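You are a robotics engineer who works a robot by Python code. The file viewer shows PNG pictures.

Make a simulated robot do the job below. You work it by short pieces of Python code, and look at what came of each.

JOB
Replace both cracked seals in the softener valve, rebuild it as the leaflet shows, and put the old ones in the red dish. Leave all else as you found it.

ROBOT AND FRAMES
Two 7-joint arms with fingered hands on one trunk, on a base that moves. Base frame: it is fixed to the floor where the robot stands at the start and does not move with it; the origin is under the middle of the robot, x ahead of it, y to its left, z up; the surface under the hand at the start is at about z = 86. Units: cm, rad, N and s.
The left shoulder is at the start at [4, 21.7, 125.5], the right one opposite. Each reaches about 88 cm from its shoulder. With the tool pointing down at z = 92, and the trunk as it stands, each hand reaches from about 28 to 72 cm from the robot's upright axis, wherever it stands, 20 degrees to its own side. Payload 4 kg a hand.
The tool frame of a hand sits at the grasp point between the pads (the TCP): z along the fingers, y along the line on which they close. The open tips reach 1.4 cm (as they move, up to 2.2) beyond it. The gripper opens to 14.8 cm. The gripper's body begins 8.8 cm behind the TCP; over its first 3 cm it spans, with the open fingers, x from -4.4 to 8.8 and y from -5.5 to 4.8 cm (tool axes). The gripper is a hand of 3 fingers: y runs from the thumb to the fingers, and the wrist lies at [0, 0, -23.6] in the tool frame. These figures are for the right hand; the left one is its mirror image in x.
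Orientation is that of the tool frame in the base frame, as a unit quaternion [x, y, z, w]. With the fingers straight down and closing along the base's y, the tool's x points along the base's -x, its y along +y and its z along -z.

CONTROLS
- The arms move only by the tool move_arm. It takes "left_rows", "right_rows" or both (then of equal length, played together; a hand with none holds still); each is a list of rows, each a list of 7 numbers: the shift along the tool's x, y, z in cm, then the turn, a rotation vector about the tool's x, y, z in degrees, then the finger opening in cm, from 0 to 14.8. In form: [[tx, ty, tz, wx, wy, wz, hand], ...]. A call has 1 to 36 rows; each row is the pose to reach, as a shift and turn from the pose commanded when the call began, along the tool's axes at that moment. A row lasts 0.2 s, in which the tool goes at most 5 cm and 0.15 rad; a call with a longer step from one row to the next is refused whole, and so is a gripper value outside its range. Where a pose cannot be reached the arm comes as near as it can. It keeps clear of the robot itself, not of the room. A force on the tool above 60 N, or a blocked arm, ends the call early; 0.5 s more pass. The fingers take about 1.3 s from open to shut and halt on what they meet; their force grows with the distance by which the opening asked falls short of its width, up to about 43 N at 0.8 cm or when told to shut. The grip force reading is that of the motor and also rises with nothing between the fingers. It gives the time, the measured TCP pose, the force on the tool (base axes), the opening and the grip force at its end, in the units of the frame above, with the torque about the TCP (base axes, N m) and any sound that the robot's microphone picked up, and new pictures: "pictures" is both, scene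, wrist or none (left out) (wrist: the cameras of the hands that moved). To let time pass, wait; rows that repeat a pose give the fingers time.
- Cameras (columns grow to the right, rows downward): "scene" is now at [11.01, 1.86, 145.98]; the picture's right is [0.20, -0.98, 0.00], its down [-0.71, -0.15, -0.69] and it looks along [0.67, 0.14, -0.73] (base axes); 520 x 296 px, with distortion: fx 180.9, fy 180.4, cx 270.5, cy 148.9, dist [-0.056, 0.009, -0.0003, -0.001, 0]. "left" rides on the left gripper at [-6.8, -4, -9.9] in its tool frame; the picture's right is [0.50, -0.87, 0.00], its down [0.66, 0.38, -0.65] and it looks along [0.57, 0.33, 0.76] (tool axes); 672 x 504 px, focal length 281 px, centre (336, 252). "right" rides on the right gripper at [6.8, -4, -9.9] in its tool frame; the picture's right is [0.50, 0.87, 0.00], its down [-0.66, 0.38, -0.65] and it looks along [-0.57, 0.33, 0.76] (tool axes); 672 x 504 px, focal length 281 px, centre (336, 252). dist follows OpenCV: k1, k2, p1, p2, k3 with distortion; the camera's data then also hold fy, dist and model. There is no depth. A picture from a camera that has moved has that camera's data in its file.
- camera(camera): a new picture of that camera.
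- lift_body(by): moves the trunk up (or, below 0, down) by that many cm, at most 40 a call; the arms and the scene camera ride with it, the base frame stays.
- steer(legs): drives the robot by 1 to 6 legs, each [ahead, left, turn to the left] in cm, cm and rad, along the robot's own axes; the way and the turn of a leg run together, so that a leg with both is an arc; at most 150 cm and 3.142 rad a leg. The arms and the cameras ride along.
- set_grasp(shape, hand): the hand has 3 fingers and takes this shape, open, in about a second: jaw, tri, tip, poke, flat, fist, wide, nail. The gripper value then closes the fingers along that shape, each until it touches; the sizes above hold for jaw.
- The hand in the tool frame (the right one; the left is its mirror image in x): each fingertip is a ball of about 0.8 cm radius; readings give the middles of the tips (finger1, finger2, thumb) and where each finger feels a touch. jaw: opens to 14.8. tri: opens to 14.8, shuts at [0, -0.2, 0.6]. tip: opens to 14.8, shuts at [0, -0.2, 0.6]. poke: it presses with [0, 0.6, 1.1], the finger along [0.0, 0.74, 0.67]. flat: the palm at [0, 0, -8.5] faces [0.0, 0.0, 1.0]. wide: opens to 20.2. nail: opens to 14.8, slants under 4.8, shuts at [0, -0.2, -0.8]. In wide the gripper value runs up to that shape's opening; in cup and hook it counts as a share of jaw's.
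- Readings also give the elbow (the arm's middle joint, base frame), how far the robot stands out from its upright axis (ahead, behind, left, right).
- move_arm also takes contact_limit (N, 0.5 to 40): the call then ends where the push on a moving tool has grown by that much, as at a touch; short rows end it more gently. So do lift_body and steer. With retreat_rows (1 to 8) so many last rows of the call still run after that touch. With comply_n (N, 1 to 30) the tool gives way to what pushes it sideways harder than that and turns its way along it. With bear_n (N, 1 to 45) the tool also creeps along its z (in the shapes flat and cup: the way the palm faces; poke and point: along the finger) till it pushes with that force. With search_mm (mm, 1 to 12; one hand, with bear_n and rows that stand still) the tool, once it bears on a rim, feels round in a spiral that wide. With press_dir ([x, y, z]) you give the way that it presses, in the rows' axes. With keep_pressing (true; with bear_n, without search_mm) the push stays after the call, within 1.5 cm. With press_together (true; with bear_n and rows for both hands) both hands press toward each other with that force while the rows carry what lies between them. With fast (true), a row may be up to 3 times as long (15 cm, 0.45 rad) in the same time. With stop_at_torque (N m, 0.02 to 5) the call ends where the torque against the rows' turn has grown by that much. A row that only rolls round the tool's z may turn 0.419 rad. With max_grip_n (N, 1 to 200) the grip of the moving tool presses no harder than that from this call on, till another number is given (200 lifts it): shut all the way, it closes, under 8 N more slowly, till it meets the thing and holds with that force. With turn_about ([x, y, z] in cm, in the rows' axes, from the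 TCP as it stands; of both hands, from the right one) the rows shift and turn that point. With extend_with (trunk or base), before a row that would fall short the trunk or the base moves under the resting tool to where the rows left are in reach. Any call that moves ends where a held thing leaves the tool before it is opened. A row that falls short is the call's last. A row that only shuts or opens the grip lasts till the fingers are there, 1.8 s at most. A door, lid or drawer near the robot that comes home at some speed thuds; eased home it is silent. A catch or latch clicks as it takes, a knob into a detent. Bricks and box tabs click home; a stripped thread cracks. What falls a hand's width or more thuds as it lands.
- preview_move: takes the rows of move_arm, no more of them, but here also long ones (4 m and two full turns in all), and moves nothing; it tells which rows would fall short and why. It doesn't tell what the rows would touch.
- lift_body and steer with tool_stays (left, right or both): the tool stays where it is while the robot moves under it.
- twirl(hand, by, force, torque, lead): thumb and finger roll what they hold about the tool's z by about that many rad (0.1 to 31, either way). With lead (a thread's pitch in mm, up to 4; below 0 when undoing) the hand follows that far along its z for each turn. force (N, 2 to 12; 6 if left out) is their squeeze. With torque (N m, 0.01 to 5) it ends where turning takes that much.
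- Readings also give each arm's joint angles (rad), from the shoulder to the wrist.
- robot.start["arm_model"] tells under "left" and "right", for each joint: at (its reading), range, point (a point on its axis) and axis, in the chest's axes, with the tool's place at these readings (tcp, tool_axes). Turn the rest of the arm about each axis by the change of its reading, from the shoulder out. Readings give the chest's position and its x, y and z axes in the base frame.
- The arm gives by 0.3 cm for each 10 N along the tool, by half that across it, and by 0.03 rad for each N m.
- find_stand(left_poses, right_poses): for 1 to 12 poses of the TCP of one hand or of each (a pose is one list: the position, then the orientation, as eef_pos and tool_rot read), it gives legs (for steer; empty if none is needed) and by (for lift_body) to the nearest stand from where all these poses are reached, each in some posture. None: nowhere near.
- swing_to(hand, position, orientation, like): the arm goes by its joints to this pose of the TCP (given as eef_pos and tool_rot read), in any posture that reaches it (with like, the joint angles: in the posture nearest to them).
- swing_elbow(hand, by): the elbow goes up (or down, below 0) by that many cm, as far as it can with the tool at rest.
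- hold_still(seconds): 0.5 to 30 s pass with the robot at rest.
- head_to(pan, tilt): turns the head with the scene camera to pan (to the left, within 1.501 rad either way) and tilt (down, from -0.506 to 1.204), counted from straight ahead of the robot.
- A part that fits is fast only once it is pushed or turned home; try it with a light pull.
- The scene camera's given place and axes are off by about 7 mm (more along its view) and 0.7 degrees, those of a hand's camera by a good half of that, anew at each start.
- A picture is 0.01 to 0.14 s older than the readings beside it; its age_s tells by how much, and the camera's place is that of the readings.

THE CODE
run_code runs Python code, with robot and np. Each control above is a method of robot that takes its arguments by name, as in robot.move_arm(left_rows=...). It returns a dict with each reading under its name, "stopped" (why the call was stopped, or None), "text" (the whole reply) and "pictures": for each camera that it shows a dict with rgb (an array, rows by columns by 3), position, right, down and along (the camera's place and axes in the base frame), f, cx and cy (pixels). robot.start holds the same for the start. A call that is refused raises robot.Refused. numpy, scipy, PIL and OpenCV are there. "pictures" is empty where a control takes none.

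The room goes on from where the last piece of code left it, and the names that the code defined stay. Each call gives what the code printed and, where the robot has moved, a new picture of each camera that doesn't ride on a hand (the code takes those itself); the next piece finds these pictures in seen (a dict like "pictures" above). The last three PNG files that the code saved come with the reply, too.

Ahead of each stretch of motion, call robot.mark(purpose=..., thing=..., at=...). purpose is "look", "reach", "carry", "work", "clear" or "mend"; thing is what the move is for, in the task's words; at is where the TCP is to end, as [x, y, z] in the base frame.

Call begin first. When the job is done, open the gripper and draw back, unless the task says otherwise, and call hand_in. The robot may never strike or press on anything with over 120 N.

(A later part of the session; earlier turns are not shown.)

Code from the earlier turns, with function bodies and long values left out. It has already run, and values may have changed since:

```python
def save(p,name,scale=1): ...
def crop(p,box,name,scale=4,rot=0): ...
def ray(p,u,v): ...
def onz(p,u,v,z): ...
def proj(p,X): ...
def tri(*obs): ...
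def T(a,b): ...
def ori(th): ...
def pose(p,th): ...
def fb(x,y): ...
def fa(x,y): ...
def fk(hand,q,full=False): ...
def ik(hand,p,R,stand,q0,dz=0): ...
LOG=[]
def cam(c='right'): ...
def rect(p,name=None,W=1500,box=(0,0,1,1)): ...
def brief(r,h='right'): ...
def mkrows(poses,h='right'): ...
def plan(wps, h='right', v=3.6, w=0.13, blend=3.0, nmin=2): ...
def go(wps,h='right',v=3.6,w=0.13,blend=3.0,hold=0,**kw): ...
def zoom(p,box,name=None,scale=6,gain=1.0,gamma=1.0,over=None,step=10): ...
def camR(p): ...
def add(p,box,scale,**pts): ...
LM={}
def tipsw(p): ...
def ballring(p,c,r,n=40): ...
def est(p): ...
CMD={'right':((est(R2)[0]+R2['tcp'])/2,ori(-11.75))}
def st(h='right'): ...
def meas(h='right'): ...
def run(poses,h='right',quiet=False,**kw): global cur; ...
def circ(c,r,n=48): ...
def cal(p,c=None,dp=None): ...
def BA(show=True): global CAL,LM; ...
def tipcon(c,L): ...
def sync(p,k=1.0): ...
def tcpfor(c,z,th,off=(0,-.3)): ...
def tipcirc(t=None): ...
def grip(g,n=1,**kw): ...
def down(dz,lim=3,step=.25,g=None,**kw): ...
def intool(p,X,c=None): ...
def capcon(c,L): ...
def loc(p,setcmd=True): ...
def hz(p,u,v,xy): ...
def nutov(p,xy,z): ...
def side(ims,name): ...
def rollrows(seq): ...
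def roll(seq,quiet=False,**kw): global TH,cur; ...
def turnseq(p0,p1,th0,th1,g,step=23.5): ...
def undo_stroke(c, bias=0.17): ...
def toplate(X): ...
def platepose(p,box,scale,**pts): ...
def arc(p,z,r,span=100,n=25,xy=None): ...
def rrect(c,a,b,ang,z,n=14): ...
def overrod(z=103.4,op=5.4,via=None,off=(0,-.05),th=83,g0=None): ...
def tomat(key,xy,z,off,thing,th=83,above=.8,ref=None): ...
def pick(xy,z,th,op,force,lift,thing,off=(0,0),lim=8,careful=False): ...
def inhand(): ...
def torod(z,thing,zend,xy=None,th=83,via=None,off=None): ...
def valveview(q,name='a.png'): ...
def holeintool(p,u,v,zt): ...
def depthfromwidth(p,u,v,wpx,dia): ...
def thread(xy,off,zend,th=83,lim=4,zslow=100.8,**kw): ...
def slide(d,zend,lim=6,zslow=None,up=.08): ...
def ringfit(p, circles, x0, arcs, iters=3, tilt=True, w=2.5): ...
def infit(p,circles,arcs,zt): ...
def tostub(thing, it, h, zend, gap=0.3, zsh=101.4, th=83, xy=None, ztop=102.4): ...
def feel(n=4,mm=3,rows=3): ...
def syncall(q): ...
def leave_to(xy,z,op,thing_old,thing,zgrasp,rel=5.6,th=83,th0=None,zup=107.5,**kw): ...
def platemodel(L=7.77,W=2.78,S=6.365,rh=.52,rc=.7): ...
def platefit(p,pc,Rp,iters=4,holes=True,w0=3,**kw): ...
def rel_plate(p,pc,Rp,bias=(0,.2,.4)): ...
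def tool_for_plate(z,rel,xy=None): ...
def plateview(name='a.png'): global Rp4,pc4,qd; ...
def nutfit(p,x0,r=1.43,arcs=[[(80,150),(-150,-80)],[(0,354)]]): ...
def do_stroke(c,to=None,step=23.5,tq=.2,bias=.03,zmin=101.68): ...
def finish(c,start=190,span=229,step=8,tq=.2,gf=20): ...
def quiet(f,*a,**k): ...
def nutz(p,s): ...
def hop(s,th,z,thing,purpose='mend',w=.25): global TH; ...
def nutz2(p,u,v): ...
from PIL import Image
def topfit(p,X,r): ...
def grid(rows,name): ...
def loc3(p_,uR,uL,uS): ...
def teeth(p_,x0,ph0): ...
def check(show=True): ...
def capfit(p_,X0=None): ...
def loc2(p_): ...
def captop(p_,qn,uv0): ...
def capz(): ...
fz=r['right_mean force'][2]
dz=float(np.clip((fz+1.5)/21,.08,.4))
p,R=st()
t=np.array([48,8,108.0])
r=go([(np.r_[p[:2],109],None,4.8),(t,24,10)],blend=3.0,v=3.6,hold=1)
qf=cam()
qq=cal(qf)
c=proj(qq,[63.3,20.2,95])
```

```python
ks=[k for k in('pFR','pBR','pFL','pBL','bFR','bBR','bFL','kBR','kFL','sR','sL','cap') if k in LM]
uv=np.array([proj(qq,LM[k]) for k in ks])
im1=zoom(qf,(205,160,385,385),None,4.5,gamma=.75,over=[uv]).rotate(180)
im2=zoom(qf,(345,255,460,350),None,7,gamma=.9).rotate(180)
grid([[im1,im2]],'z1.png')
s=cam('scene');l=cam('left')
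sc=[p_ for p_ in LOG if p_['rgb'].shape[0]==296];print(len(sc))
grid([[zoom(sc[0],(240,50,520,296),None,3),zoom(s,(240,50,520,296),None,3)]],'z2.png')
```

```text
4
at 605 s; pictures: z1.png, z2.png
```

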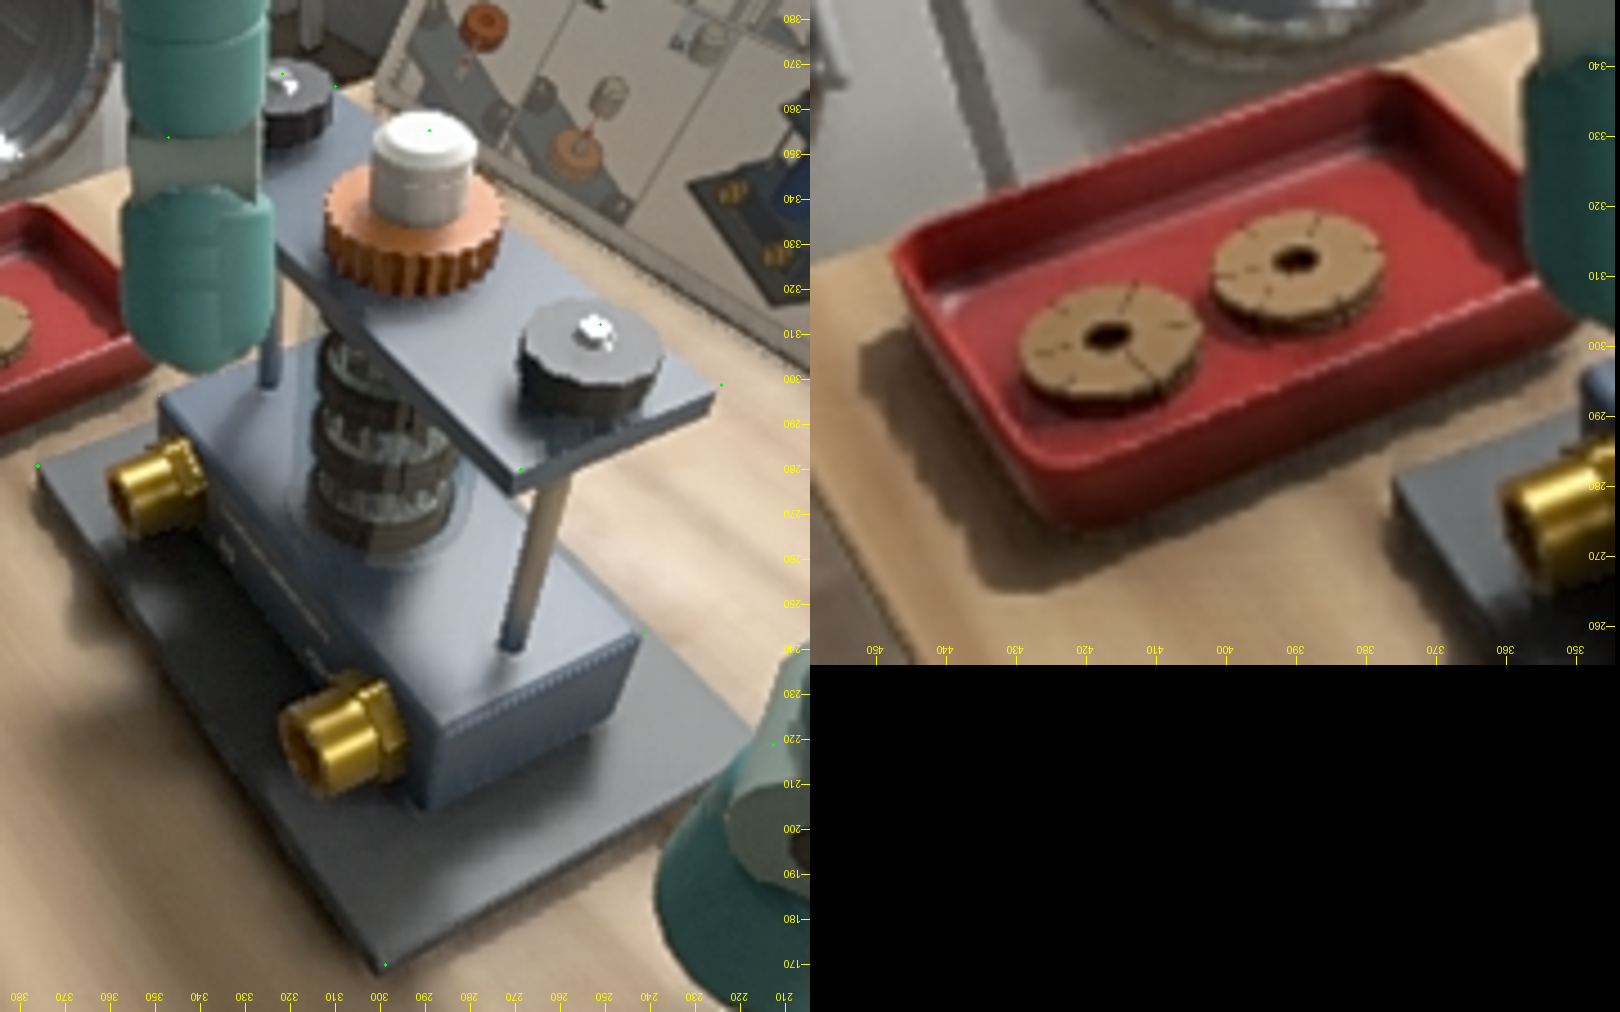

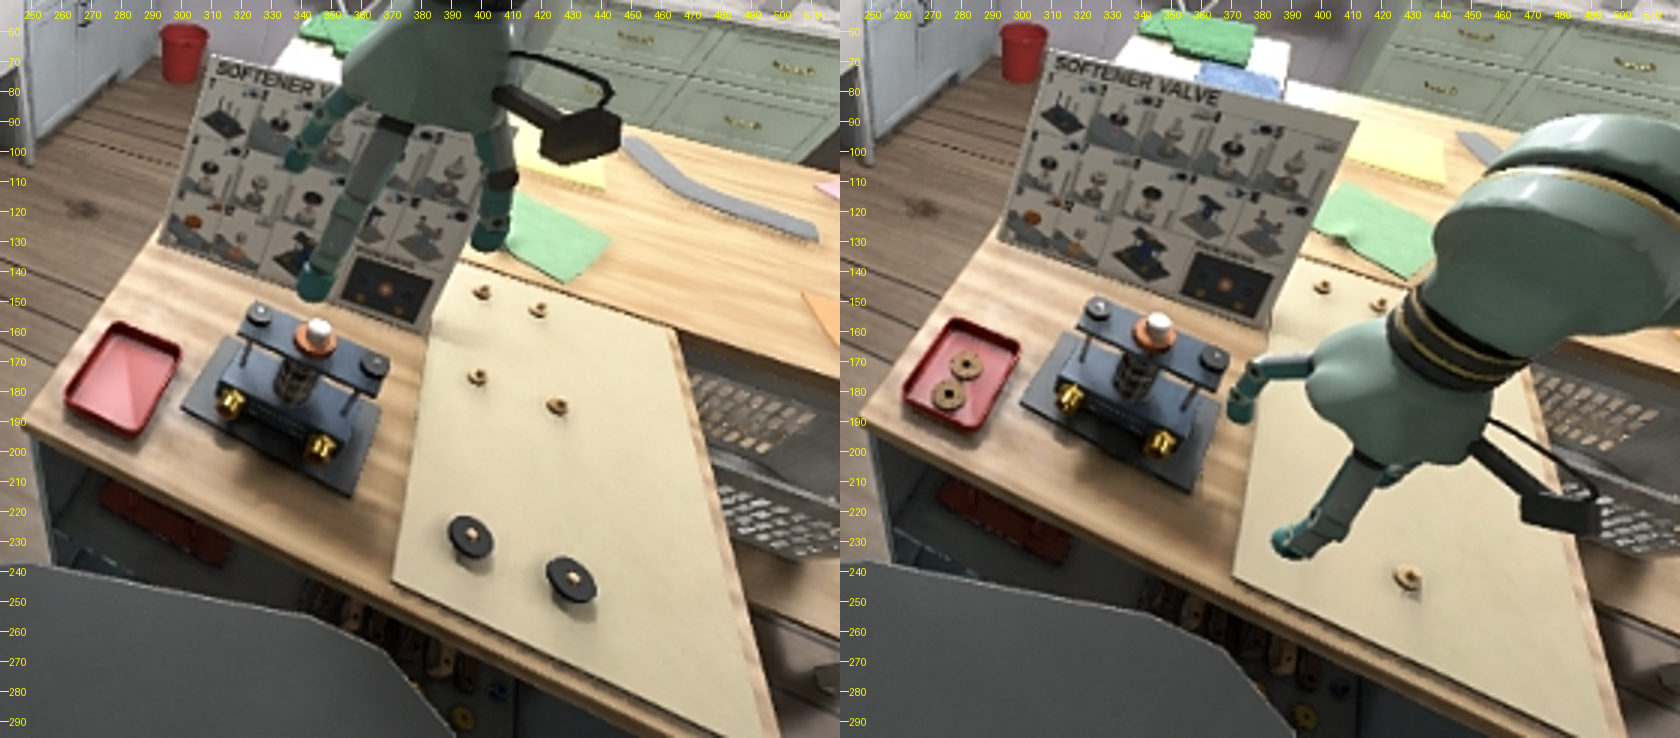

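Request:
hand_in()

```text
Handed in.
```

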